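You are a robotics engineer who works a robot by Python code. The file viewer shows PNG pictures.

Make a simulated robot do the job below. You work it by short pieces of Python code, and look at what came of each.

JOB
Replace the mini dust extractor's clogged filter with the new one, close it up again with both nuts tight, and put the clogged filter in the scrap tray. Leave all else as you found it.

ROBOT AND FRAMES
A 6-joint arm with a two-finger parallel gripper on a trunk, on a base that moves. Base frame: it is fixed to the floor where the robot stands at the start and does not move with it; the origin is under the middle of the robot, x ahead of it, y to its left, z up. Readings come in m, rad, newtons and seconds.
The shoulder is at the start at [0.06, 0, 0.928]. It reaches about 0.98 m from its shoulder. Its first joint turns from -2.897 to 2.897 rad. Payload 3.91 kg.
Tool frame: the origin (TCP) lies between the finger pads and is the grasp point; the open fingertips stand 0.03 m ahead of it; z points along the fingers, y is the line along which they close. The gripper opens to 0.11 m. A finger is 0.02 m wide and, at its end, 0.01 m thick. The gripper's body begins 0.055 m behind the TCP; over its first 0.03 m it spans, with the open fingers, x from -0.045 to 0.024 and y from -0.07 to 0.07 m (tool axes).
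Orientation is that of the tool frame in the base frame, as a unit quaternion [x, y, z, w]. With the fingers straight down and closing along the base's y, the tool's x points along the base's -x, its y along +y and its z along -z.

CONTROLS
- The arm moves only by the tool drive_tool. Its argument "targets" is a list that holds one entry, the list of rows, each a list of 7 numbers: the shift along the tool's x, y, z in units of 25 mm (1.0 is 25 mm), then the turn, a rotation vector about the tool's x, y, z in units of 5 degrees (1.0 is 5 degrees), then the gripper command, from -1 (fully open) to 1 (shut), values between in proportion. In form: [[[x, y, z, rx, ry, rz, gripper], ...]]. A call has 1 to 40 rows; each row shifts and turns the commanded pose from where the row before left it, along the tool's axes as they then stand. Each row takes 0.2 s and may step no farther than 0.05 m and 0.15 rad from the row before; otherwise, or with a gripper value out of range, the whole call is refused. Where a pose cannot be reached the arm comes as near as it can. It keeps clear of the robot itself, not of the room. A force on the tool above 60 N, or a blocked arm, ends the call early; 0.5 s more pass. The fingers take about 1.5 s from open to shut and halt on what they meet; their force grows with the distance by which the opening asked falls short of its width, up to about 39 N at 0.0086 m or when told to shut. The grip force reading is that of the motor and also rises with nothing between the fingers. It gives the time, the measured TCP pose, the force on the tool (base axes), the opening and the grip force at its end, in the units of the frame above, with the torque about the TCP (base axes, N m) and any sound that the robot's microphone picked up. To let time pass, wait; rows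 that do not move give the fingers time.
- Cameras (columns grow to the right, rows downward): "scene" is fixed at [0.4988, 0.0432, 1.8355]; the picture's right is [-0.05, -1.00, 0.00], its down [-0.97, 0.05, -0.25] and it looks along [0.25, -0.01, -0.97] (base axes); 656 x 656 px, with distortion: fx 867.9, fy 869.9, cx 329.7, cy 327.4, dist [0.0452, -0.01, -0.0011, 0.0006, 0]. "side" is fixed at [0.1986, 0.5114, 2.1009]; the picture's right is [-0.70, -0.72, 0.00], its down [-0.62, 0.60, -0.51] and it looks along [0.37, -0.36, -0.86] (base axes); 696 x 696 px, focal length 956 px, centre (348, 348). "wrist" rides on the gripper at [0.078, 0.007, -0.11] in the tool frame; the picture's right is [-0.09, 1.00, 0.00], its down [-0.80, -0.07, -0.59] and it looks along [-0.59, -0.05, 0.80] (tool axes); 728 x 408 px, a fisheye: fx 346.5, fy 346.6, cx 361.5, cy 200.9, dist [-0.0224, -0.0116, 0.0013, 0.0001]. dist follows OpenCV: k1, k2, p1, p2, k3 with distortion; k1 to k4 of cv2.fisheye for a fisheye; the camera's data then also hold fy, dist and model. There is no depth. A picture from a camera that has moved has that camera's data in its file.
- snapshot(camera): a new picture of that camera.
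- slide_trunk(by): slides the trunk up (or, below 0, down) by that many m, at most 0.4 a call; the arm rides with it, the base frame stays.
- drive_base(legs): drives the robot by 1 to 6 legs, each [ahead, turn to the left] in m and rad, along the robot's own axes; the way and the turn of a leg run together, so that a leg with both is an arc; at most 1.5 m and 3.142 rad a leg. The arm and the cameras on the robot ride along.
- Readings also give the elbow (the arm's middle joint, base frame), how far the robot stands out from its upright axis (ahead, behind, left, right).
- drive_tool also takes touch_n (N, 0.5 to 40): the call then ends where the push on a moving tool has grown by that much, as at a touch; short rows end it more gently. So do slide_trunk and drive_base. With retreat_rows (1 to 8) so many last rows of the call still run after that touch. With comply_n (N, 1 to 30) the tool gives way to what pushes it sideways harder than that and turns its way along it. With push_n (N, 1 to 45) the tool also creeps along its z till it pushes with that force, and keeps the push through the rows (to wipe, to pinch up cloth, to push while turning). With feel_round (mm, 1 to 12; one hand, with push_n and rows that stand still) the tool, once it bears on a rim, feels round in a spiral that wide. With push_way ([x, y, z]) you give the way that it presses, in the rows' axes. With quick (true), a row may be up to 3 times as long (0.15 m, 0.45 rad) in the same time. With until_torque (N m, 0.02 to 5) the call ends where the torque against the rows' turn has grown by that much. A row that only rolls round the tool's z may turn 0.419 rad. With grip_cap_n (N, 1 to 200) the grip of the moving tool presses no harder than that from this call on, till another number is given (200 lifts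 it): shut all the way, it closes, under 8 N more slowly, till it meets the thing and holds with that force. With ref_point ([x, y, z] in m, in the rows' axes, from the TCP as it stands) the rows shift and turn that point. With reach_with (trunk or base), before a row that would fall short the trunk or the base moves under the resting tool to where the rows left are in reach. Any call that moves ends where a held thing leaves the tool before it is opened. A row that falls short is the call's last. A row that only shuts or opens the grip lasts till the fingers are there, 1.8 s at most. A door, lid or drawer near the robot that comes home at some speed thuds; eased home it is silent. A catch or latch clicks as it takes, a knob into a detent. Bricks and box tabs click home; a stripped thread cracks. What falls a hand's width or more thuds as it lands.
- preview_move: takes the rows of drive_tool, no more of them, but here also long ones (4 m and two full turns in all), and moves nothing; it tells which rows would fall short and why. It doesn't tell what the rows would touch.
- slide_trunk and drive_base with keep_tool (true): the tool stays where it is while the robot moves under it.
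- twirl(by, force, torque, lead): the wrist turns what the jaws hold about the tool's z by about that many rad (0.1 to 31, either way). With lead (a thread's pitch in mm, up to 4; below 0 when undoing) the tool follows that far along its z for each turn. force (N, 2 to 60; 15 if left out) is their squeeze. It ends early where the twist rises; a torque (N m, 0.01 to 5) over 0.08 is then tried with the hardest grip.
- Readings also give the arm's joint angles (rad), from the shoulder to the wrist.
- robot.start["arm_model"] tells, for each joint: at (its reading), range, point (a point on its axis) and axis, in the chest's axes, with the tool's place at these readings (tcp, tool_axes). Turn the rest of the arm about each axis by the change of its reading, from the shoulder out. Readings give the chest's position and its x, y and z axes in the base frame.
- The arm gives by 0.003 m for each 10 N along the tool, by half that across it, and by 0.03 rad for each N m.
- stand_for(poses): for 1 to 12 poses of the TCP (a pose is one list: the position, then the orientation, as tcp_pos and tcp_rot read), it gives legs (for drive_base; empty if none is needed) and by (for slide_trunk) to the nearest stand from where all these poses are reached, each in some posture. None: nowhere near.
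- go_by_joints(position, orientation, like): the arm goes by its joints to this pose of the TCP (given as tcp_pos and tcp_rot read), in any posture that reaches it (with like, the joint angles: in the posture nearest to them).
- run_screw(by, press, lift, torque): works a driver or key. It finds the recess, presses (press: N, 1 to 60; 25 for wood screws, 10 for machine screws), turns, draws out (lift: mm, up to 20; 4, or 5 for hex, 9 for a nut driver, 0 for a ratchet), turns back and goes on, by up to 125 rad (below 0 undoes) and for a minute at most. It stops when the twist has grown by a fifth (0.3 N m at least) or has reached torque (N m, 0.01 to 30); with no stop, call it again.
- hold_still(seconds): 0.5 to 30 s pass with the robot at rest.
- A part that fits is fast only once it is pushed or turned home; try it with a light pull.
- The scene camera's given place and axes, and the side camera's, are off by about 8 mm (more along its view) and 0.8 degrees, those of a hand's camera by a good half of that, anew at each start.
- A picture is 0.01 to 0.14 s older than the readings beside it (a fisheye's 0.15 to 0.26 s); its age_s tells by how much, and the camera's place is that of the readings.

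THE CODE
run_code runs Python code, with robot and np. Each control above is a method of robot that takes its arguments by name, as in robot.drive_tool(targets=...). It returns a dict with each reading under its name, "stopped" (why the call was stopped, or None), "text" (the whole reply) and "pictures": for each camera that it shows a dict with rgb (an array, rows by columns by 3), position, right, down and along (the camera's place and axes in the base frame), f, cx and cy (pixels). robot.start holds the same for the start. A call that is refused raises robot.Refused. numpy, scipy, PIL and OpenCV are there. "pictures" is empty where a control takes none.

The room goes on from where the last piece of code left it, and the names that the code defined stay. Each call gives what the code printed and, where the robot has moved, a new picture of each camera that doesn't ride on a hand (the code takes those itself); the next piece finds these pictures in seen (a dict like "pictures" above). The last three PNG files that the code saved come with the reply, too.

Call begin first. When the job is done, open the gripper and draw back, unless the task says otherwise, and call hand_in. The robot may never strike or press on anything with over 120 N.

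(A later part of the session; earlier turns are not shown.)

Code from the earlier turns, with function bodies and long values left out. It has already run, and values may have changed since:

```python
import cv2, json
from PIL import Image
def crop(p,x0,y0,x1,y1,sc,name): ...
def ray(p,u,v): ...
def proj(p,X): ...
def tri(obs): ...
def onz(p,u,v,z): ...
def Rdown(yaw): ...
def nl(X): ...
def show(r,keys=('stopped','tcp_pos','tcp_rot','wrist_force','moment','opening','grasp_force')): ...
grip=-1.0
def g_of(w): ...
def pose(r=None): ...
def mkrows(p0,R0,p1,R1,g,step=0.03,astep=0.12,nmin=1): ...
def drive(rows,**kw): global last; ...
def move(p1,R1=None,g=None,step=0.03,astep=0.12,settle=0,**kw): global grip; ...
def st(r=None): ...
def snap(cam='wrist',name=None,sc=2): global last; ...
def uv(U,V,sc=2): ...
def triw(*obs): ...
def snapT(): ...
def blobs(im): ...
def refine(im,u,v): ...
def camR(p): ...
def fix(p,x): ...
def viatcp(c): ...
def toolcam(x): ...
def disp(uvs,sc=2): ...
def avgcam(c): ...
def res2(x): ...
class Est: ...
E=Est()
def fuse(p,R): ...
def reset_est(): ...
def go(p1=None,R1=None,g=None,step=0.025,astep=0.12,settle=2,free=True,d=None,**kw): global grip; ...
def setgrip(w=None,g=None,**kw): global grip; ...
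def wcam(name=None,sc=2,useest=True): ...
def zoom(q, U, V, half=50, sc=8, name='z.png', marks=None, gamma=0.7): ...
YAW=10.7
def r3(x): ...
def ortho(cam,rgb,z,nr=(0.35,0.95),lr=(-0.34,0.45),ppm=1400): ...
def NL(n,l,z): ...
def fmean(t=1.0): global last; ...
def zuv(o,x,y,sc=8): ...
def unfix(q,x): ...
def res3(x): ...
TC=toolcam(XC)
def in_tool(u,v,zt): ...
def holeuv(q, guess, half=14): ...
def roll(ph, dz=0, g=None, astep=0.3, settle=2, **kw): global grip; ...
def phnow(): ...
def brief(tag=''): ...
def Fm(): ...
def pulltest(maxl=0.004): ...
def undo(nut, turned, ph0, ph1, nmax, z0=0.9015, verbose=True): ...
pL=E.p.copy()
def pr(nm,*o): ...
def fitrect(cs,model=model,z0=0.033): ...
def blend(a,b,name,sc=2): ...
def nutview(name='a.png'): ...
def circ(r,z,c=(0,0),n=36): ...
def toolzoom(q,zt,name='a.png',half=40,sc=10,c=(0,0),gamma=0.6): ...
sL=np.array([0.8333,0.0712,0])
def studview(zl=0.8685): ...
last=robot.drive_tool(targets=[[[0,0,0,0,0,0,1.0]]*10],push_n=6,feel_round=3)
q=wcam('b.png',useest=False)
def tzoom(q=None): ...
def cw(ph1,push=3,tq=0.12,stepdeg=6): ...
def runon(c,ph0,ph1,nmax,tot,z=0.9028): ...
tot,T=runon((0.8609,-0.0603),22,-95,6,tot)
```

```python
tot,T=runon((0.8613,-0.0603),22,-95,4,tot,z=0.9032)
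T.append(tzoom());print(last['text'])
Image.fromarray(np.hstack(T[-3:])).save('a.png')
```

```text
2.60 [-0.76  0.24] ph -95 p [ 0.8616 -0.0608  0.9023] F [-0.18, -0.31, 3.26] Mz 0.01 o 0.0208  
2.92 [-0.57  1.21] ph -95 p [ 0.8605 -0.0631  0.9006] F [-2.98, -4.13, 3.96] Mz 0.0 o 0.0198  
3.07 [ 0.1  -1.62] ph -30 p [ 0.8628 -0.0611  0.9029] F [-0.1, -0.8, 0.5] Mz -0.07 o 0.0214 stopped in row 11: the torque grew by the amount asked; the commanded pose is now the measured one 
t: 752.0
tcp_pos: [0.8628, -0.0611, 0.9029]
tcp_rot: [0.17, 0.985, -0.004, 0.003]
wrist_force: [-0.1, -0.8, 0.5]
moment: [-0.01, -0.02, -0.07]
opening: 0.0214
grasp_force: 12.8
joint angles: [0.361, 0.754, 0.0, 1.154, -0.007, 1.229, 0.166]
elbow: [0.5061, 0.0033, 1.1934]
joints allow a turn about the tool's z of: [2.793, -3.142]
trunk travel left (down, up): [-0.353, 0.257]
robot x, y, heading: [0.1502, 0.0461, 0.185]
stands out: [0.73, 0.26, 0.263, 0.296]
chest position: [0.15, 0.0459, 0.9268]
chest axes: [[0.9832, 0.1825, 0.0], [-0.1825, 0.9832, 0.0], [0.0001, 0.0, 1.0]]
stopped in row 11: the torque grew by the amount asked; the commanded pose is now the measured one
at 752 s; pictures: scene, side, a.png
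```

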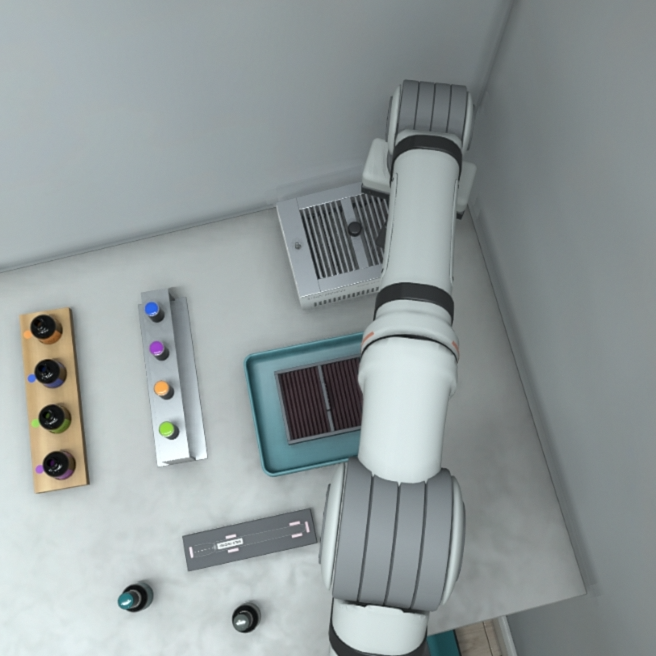

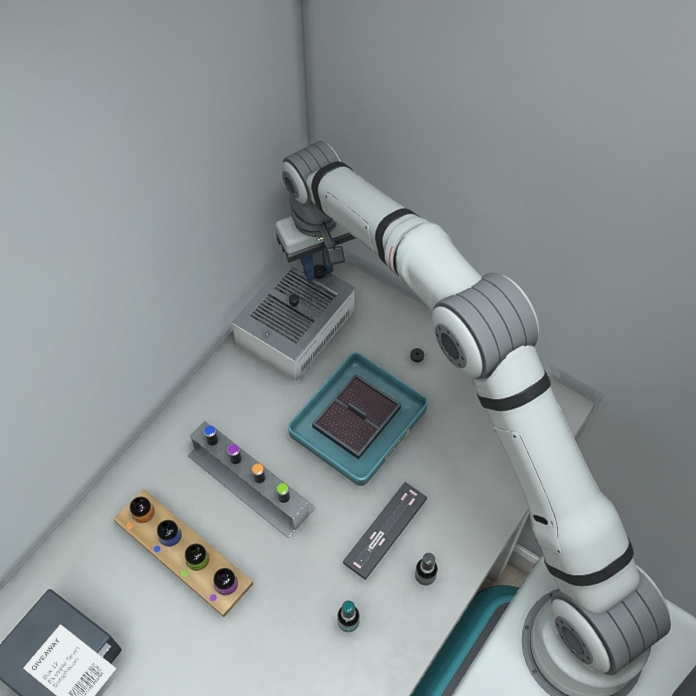

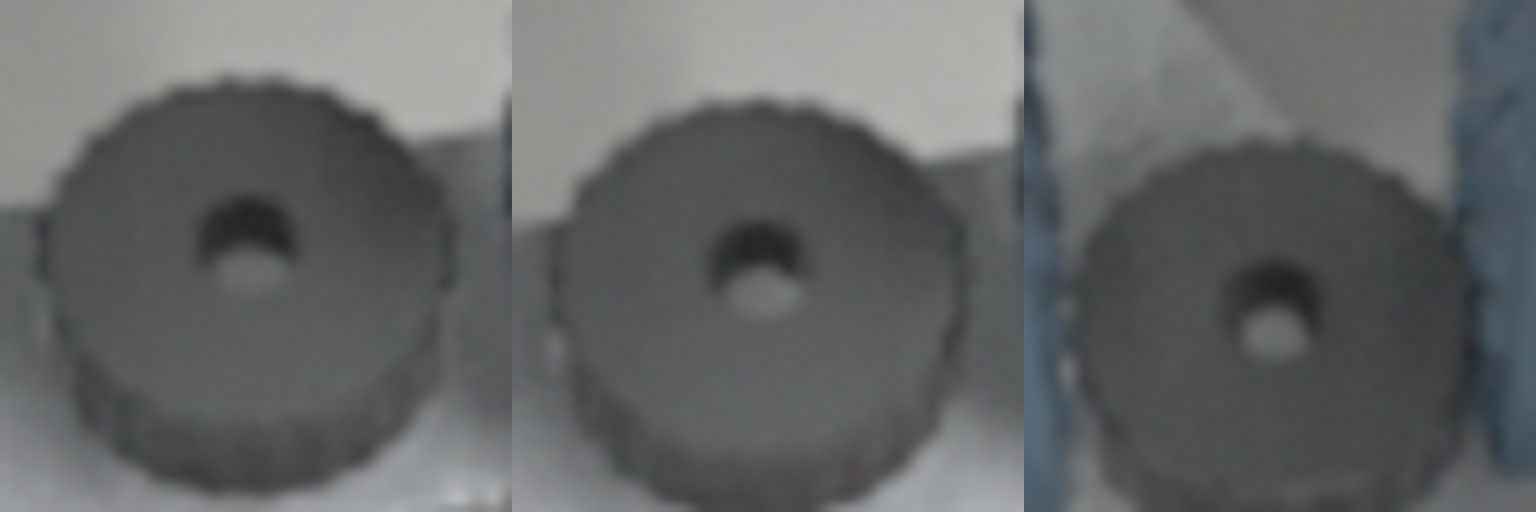

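```python
def mz(n=3):
    global last
    v=[last['moment'][2]]
    for i in range(n-1):
        drive([[0,0,0,0,0,0,float(grip)]]);v.append(last['moment'][2])
    return float(np.mean(v))
def snug(target,step=1.0,nmax=25):
    for i in range(nmax):
        drive([[0,0,0,0,0,step/5,1.0],[0,0,0,0,0,0,1.0],[0,0,0,0,0,0,1.0]])
        m=mz();print('%.1f:%.3f'%(phnow(),m),[l for l in last['text'].split('\n') if 'sound' in l or 'hear' in l] or '',end='  ')
        if m>target or last['stopped']: break
    reset_est();print()
setgrip(g=1,grip_cap_n=25)
snug(0.15);brief()
qR=wcam('a.png',useest=False)
```

```text
-30.8:0.067   -32.0:0.063   -33.0:0.043   -33.9:0.070   -34.7:0.077   -35.8:0.050   -37.0:0.097   -38.1:0.043   -39.0:0.063   -40.0:0.053   -41.0:0.047   -42.0:0.060   -42.9:0.053   -43.8:0.063   -45.0:0.070   -46.0:0.057   -47.0:0.070   -47.8:0.053   -49.0:0.080   -49.9:0.070   -50.8:0.067   -51.9:0.090   -53.0:0.070   -54.0:0.080   -54.9:0.100   
 ph -55 p [ 0.8637 -0.0625  0.9022] F [-1.38, -3.04, 0.3] Mz 0.07 o 0.0213
at 785 s; pictures: scene, side, a.png
```

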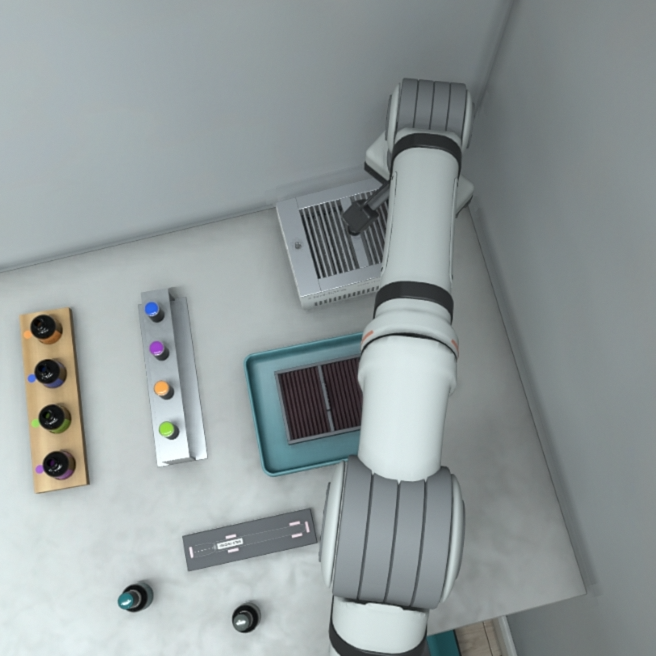

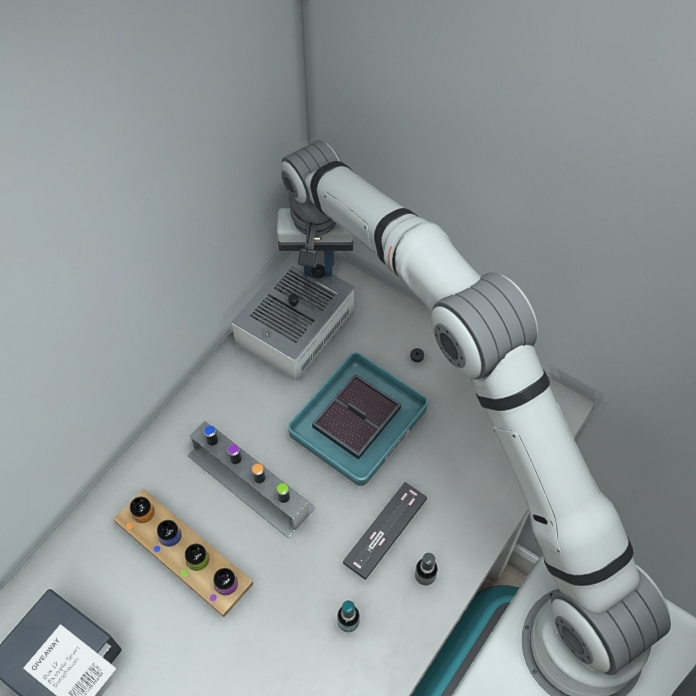

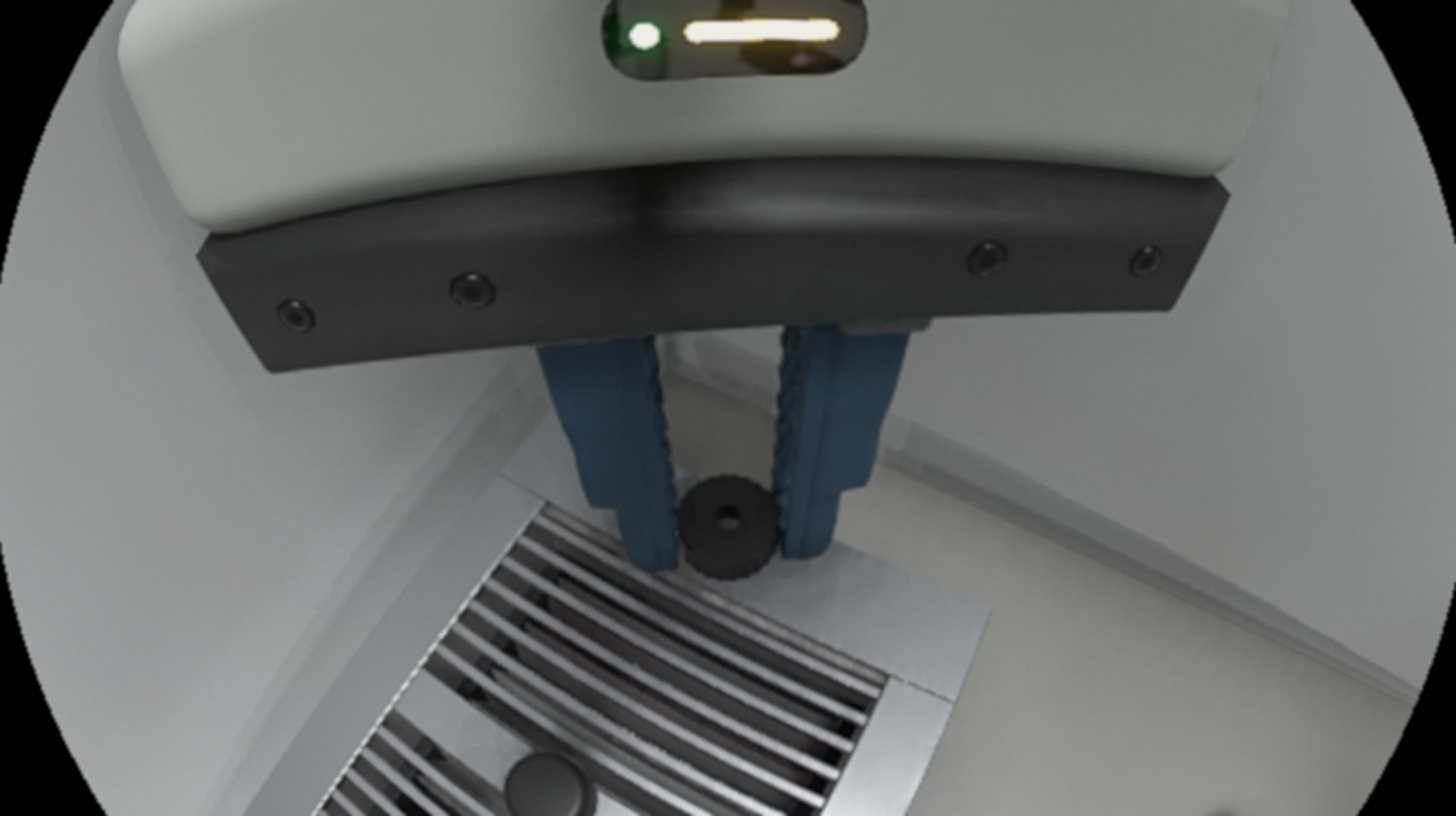

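```python
setgrip(0.030);reset_est()
q=wcam(useest=False);c,o=zoom(q,730,515,half=32,sc=8,name=None);T=[c]
Xn=onz(q,*uv(729,516),0.8825);print(Xn,q['tcp'])
go((Xn[0],Xn[1],0.902),YAW+10,astep=0.145,settle=3)
q=wcam(useest=False);T.append(toolzoom(q,0.0195,name=None,half=32,sc=8)[0]);print(q['tcp'])
Image.fromarray(np.hstack(T)).save('a.png')
```

```text
[ 0.8609 -0.0601  0.8825] [ 0.8633 -0.0615  0.9029]
off by [-0.0005  0.0013 -0.0038]
[ 0.8601 -0.0598  0.8985]
at 789 s; pictures: scene, side, a.png
```

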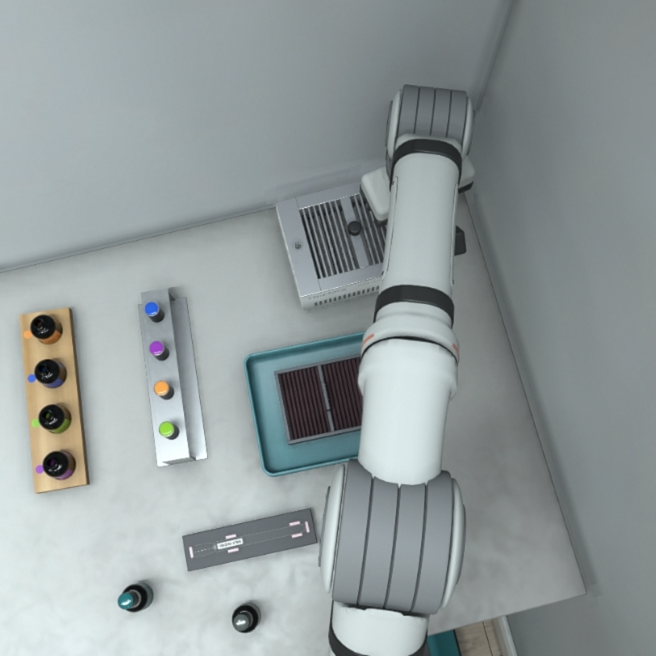

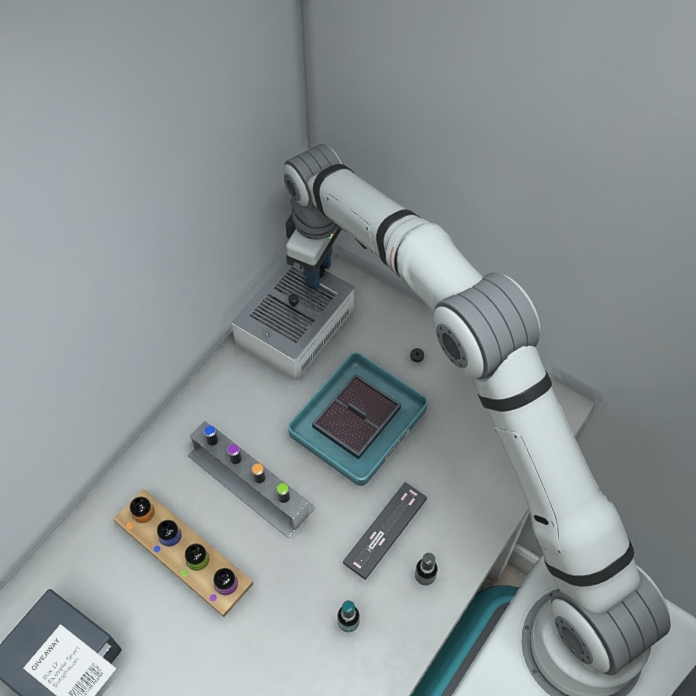

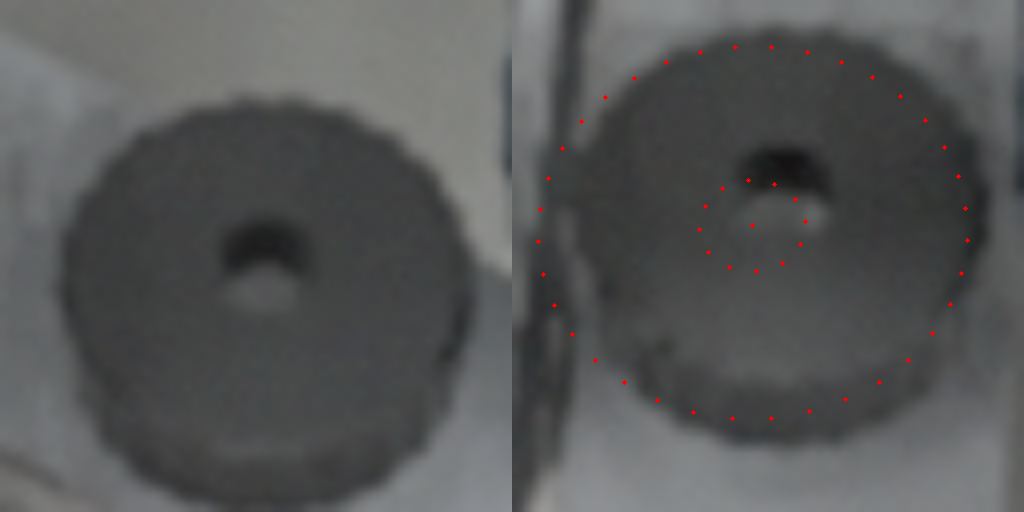

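```python
brief();reset_est()
go(d=E.R.apply([0,-0.0014,-0.003]),settle=3,free=False);brief()
q=wcam(useest=False);T=[toolzoom(q,q['tcp'][2]-0.8825,name=None,half=32,sc=8)[0]];print(q['tcp'])
setgrip(g=1,grip_cap_n=25);brief()
snug(0.135,step=2,nmax=30);brief()
q=wcam('b.png',useest=False);T.append(toolzoom(q,q['tcp'][2]-0.8825,name=None,half=32,sc=8)[0])
Image.fromarray(np.hstack(T)).save('a.png')
```

```text
ph 10 p [ 0.8604 -0.0588  0.8982] F [0.16, -0.12, 0.42] Mz 0.02 o 0.03  
 ph 10 p [ 0.8611 -0.061   0.9016] F [-0.06, 0.24, 0.0] Mz 0.02 o 0.03  
[ 0.8606 -0.0609  0.9019]
 ph 10 p [ 0.8614 -0.0611  0.9019] F [-0.43, -0.4, 0.27] Mz -0.01 o 0.0197  
8.1:0.067   6.0:0.047   4.1:0.053   1.8:0.093   -0.3:0.047   -2.1:0.067   -3.9:0.047   -6.0:0.107   -8.2:0.060   -10.0:0.070   -12.0:0.110   -14.0:0.087   -16.1:0.113   -17.9:0.080   -20.0:0.063   -21.8:0.067   -24.1:0.077   -26.2:0.057   -28.1:0.087   -30.0:0.113   -31.9:0.083   -33.9:0.080   -36.1:0.127   -37.9:0.087   -40.1:0.090   -42.1:0.063   -43.8:0.083   -46.1:0.117   -48.0:0.080   -49.9:0.080   
 ph -50 p [ 0.8615 -0.0609  0.9018] F [-1.09, 2.72, 0.25] Mz 0.08 o 0.0198
at 830 s; pictures: scene, side, b.png, a.png
```

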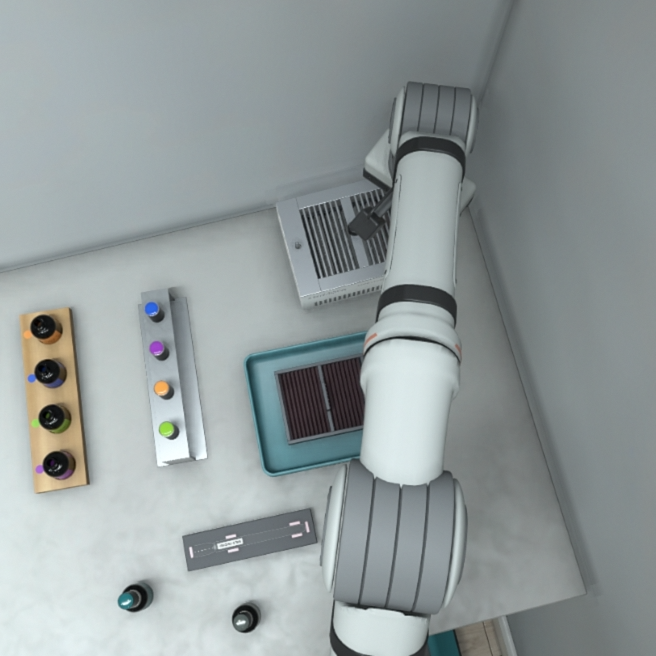

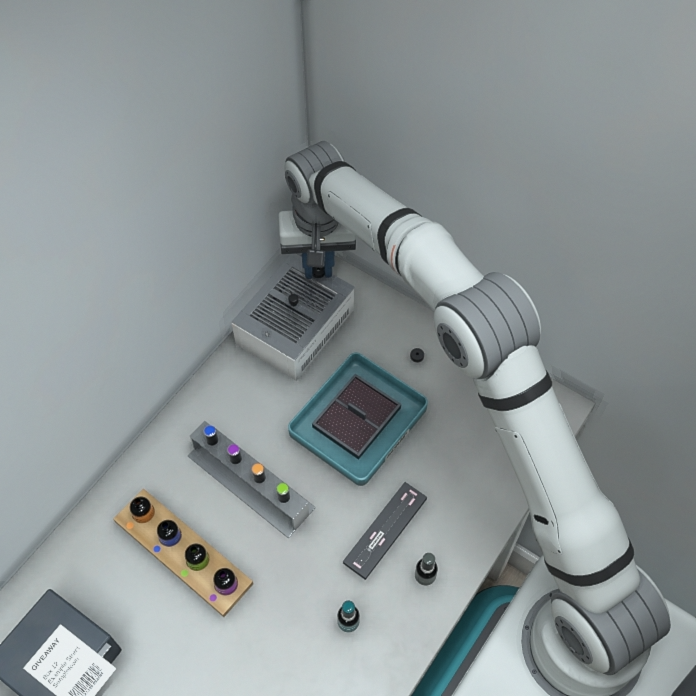

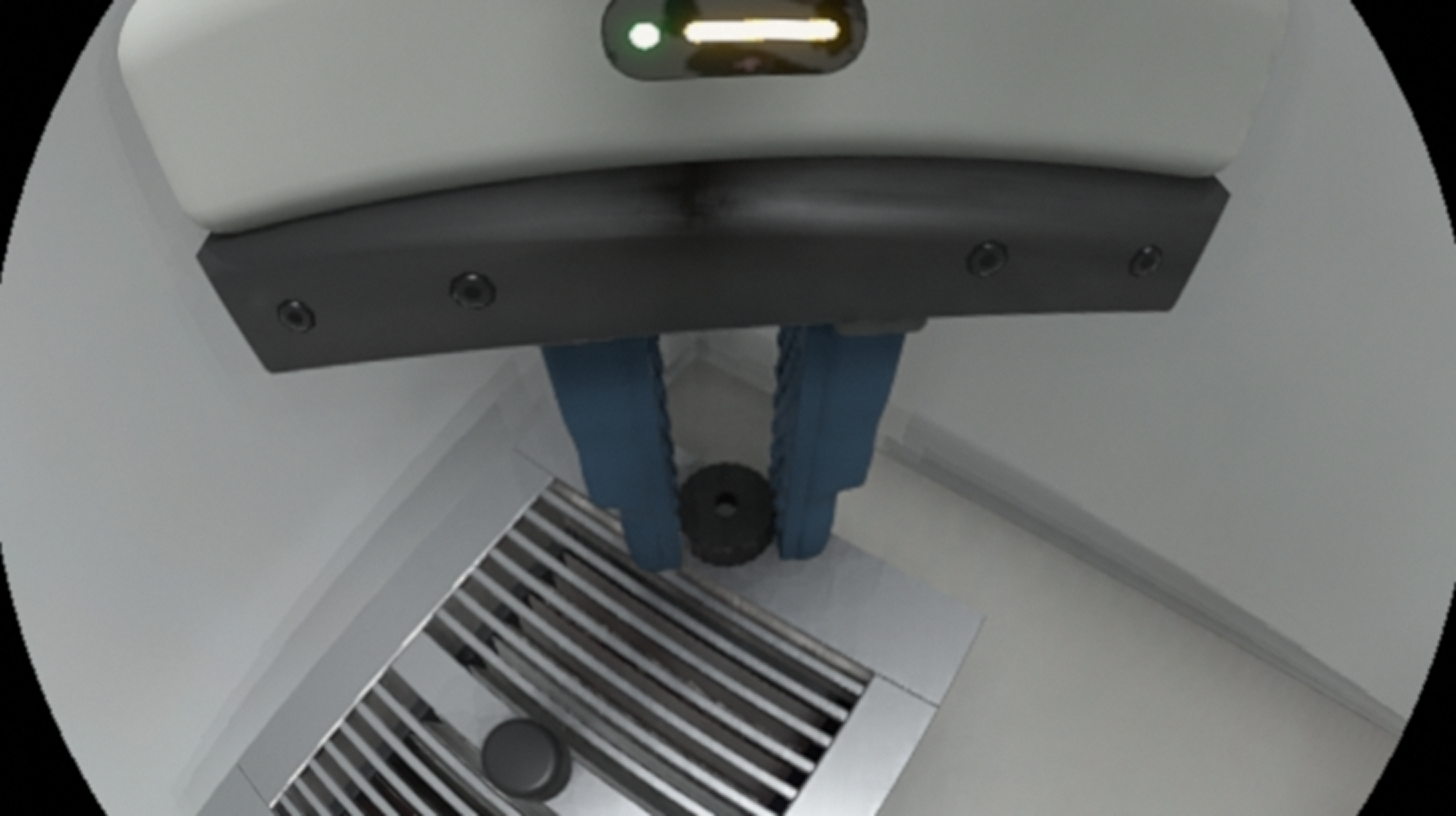

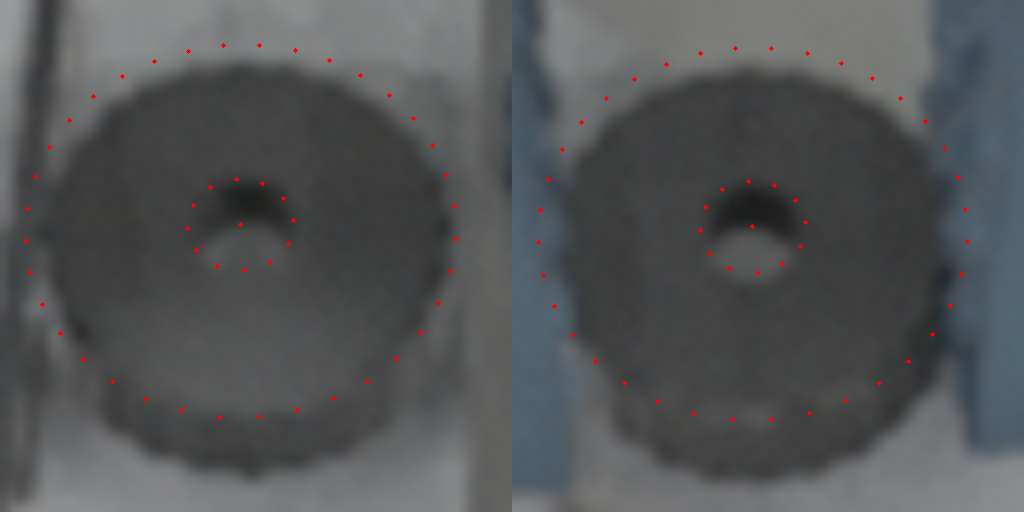

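```python
def rimprofile(q,cU=727,cV=505,zt=0.0193,r=0.0104):
    a=np.radians(np.arange(110,251,1.0));im=cv2.cvtColor(q['rgb'],cv2.COLOR_RGB2GRAY).astype(np.float32)
    rr=np.arange(0.0085,0.0125,0.0001)
    X=np.stack([np.outer(rr,np.cos(a)),np.outer(rr,np.sin(a)),np.full((len(rr),len(a)),zt)],-1)
    m=proj(TC,X.reshape(-1,3)).reshape(len(rr),len(a),2).astype(np.float32)
    return cv2.remap(im,m[...,0],m[...,1],cv2.INTER_CUBIC)
def avgsnap(n=3):
    qs=[wcam(useest=False) for i in range(n)];q=dict(qs[-1]);q['rgb']=np.mean([x['rgb'] for x in qs],0).round().astype(np.uint8);return q
strips=[]
for i in range(6):
    if i: drive([[0,0,0,0,0,0.6,1.0],[0,0,0,0,0,0,1.0]]);print(round(phnow(),1),last['moment'][2],round(mz(4),3))
    strips.append(rimprofile(avgsnap())[::-1])
im=np.vstack(strips);im=np.clip((im-im.min())/(np.percentile(im,98)-im.min())*255,0,255).astype(np.uint8)
Image.fromarray(cv2.resize(im,None,fx=7,fy=4,interpolation=cv2.INTER_CUBIC)).save('a.png');reset_est()
```

```text
-52.8 0.23 0.105
-55.9 0.19 0.085
-58.7 0.22 0.115
-61.6 0.21 0.12
-64.6 0.2 0.113
at 837 s; pictures: scene, side, a.png
```

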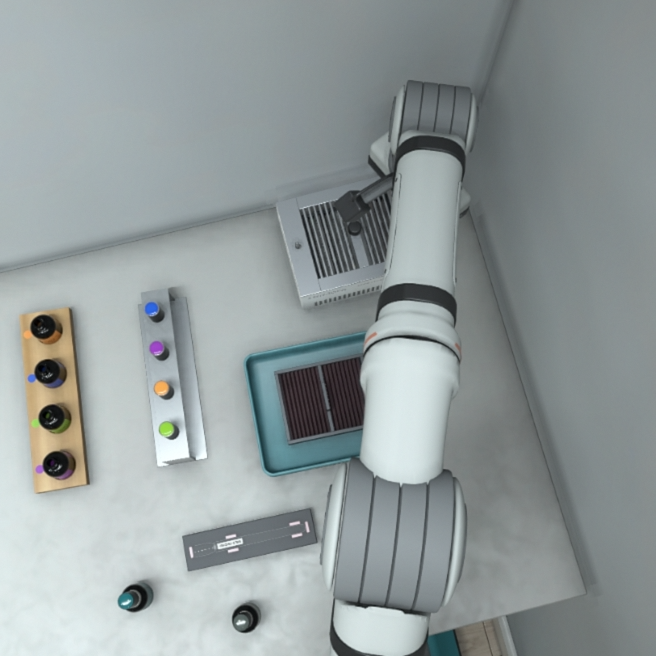

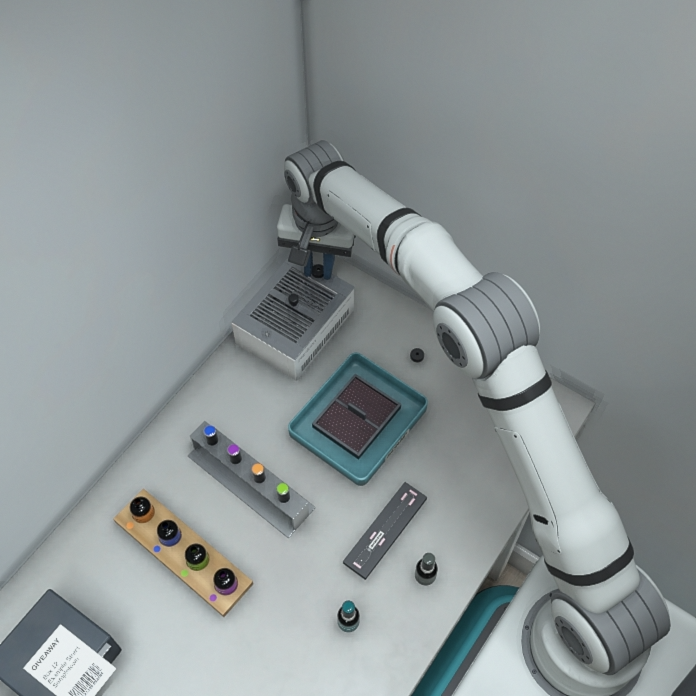

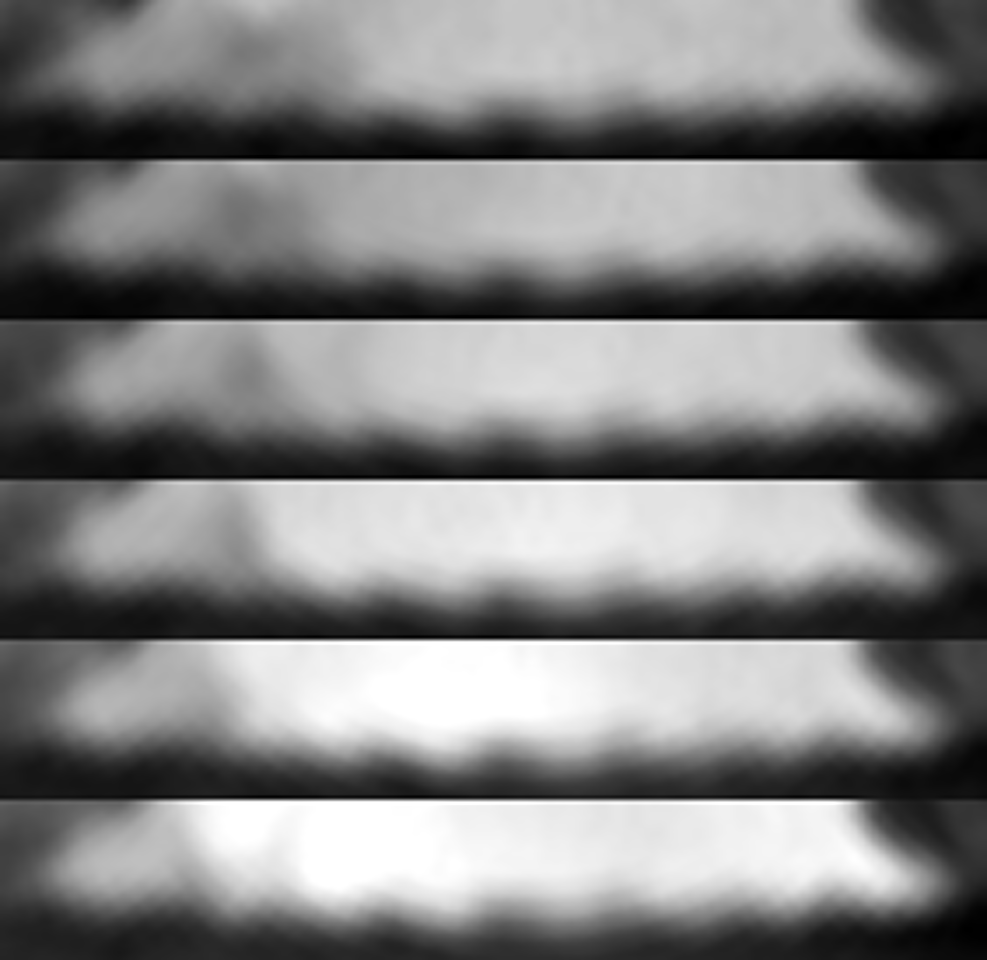

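```python
known=('t:','tcp_pos','tcp_rot','wrist_force','mean force','moment','opening','grasp_force','joint angles','elbow','joints allow','trunk travel','robot x','stands out','chest')
_drive0=drive
def drive(rows,**kw):
    global last
    for i in range(0,len(rows),40):
        last=robot.drive_tool(targets=[rows[i:i+40]],**kw)
        ex=[l for l in last['text'].split('\n') if not l.startswith(known) and not l.startswith('stopped')]
        if ex: print('NOTE',ex)
        if last['stopped']: break
    return last
def stepm(deg):
    drive([[0,0,0,0,0,deg/5,1.0],[0,0,0,0,0,0,1.0]]);print('%.1f: %.2f'%(phnow(),last['moment'][2]),end='   ')
for d in (-3,-3,3,3,3): stepm(d)
reset_est();brief()
```

```text
-62.9: -0.14   -59.7: -0.16   -61.6: 0.18   -64.6: 0.24   -67.8: 0.24    ph -68 p [ 0.862  -0.0604  0.9026] F [3.4, -0.5, 0.5] Mz 0.24 o 0.0198
at 840 s; pictures: scene, side
```

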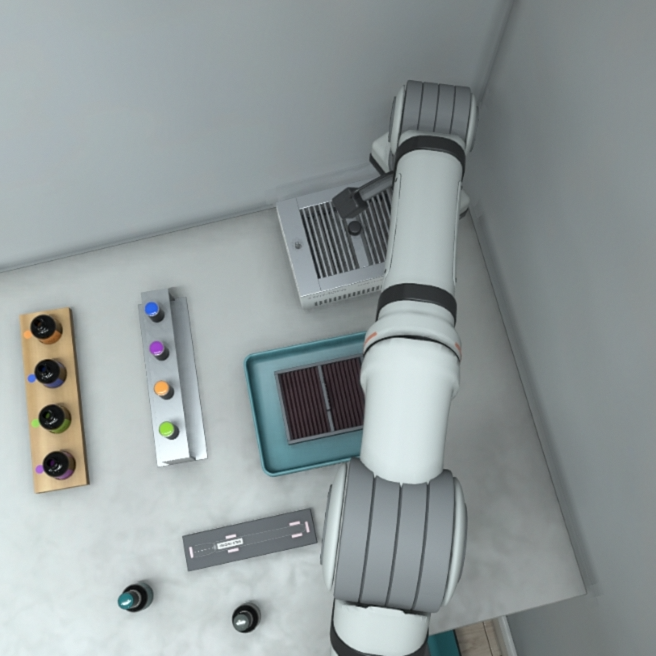

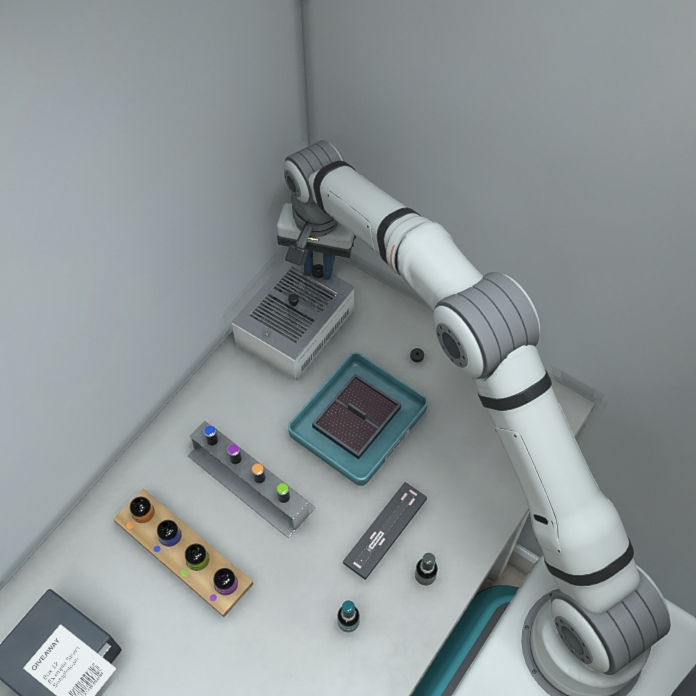

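```python
setgrip(0.032);reset_est();go(d=[0,0,0.03],step=0.005)
go(sL+[0,0,0.935],YAW,g=g_of(0.034));go(sL+[0,0,0.915],YAW,step=0.004,touch_n=3,settle=3);brief()
T=[];SV=[]
for ph in (0,-70):
    go(None,YAW+ph,settle=3);q=wcam();SV.append(q)
    c,o=zoom(q,730,545,half=24,sc=12,name=None,marks=np.vstack([circ(0.0025,0.8685,sL[:2],12),circ(0.0017,0.88,sL[:2],8)]),gamma=1.0);T.append(c);print(o,q['tcp'])
Image.fromarray(np.hstack(T)).save('b.png')
go(d=[0,0,0.03]);go((0.76,-0.02,0.945),YAW)
go((pL[0],pL[1],0.93),YAW);go((pL[0],pL[1],0.86),YAW,step=0.012)
go((pL[0],pL[1],0.8325),YAW,step=0.003,touch_n=3,settle=3);brief()
q=wcam(useest=False);print(q['tcp']);toolzoom(q,q['tcp'][2]-0.814);
```

```text
ph 0 p [0.8322 0.0721 0.9152] F [-0.16, 0.51, -0.43] Mz 0.01 o 0.0336  
(341, 248) [0.8329 0.0715 0.9153]
(341, 248) [0.8333 0.0714 0.9147]
 ph -0 p [ 0.6717 -0.0932  0.8341] F [-0.06, -0.12, -0.05] Mz -0.01 o 0.0336  
[ 0.6726 -0.0933  0.8332]
at 861 s; pictures: scene, side, b.png, a.png
```

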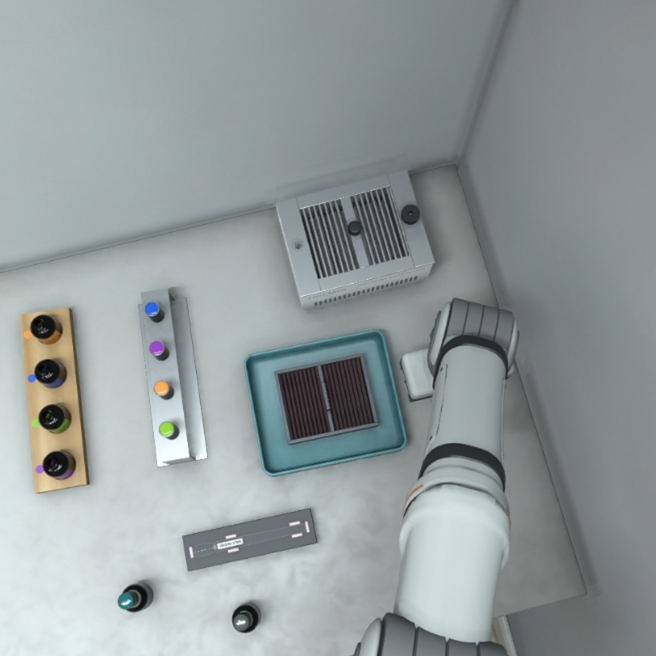

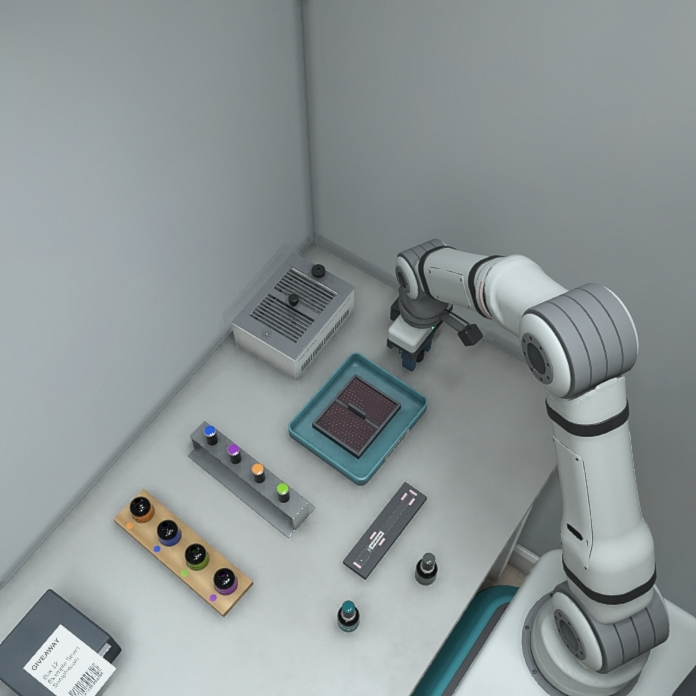

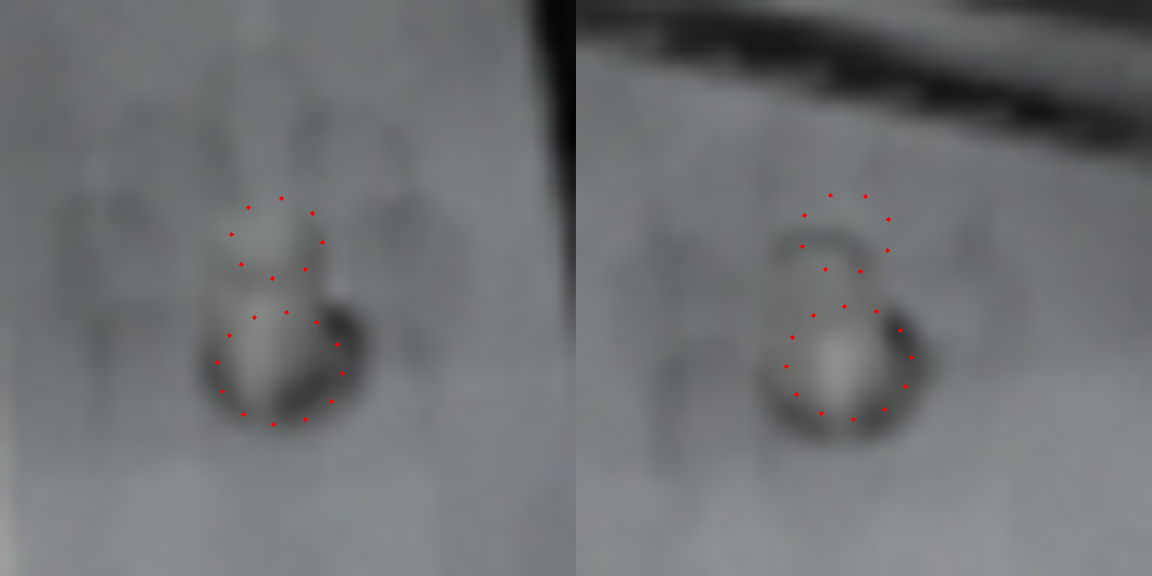

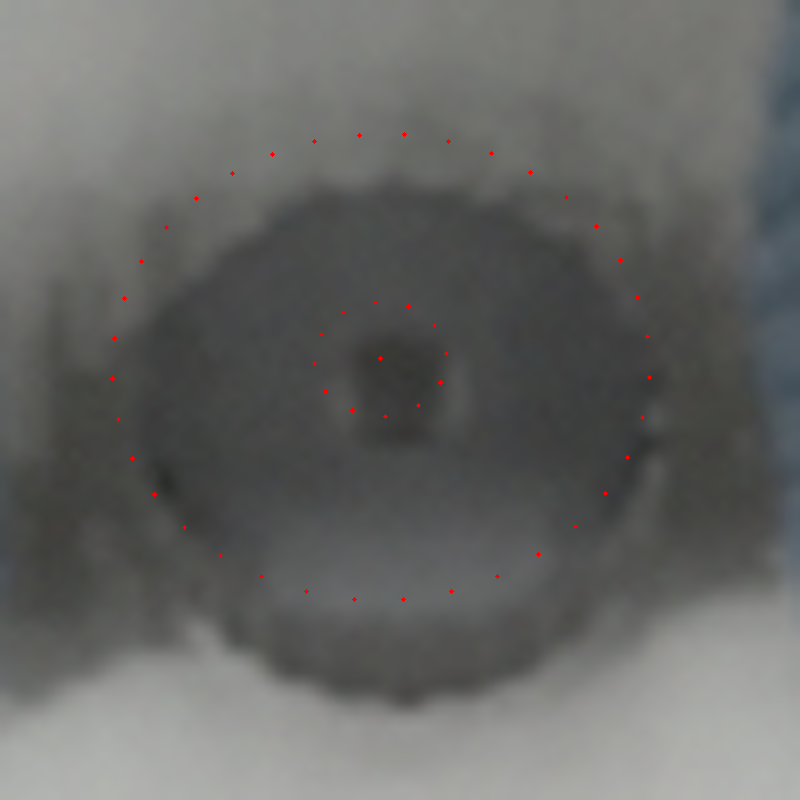

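```python
sL=np.array([0.8335,0.0721,0])
go(d=E.R.apply([0.0013,-0.0007,0.0]),settle=3,free=False);brief()
setgrip(g=1,grip_cap_n=30);brief()
q=wcam(useest=False);print(q['tcp']);zg=q['tcp'][2];T=[toolzoom(q,zg-0.814,name=None,half=32,sc=9)[0]]
go(d=[0,0,0.02],step=0.004);go(d=[0,0,0.095],step=0.015);brief()
go(sL+[-0.03,0,0.948],YAW+30);go(sL+[0,0,0.94],YAW+55);go(sL+[0,0,0.921],YAW+55,step=0.003,touch_n=3,settle=3);brief()
T.append(cv2.resize(studview(),(576,576)));print(wcam(useest=False)['tcp'])
Image.fromarray(np.hstack(T)).save('a.png')
```

```text
ph -0 p [ 0.6716 -0.0933  0.8337] F [0.19, 0.24, 0.1] Mz -0.02 o 0.0336  
 ph -0 p [ 0.6711 -0.0935  0.8334] F [0.03, -0.04, -0.05] Mz 0.0 o 0.0205  
[ 0.6715 -0.0941  0.8325]
 ph -0 p [ 0.673  -0.0936  0.9485] F [0.23, 0.3, 0.48] Mz 0.03 o 0.0205  
 ph 55 p [0.8329 0.0705 0.9199] F [-0.15, -0.09, 0.14] Mz 0.02 o 0.0205  
[0.8333 0.071  0.9199]
at 873 s; pictures: scene, side, a.png
```

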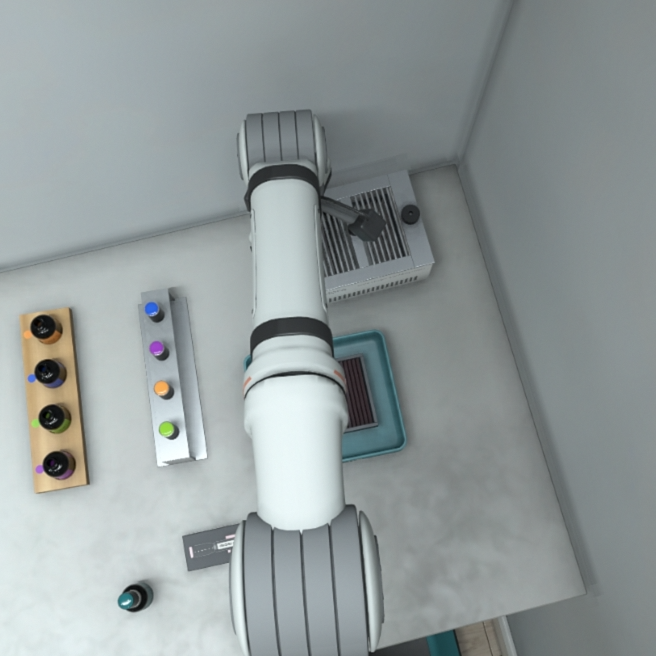

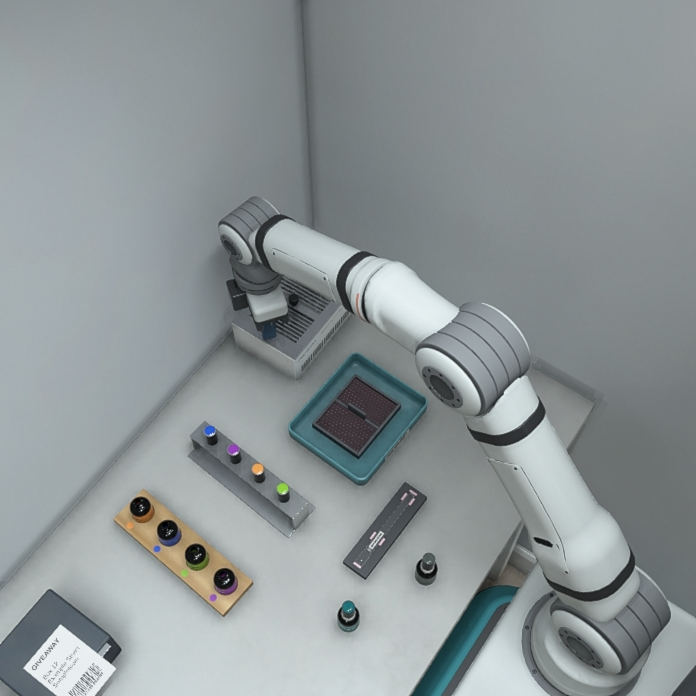

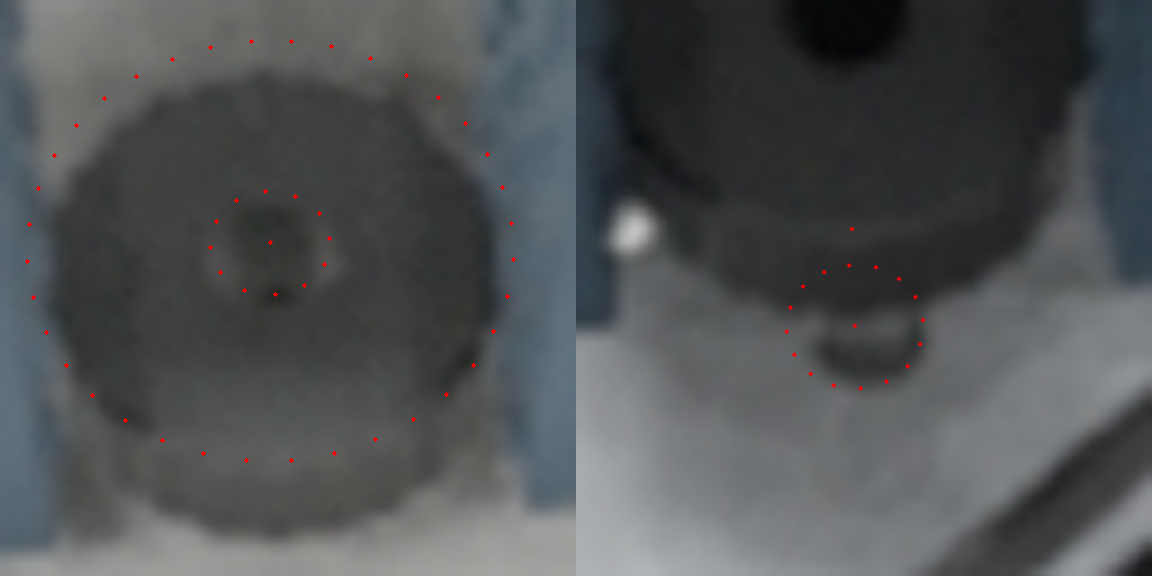

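```python
go(d=E.R.apply([-0.001,-0.0003,0.004]),step=0.001,settle=3,touch_n=2.5,free=False);brief()
go(d=[0,0,-0.015],step=0.0006,settle=0,touch_n=2.5,free=False);brief()
if last['tcp_pos'][2]>0.907:
    drive([[0,0,0,0,0,0,1.0]]*10,push_n=6,feel_round=3);reset_est();brief()
q=wcam('b.png',useest=False);print(q['tcp']);toolzoom(q,0.0185);
```

```text
ph 55 p [0.8341 0.0731 0.9171] F [-0.17, 0.0, -0.1] Mz -0.04 o 0.0205  
STOP: stopped in row 23: the force on the tool changed by as much as was asked; the commanded pose now lies on the row's line, as far along as the tool got
 ph 55 p [0.8324 0.0725 0.9045] F [-1.5, -1.4, -2.1] Mz -0.02 o 0.0205 stopped in row 23: the force on the tool changed by as much as was asked; the commanded pose now lies on the row's line, as far along as the tool got 
[0.8339 0.0724 0.9042]
at 879 s; pictures: scene, side, b.png, a.png
```

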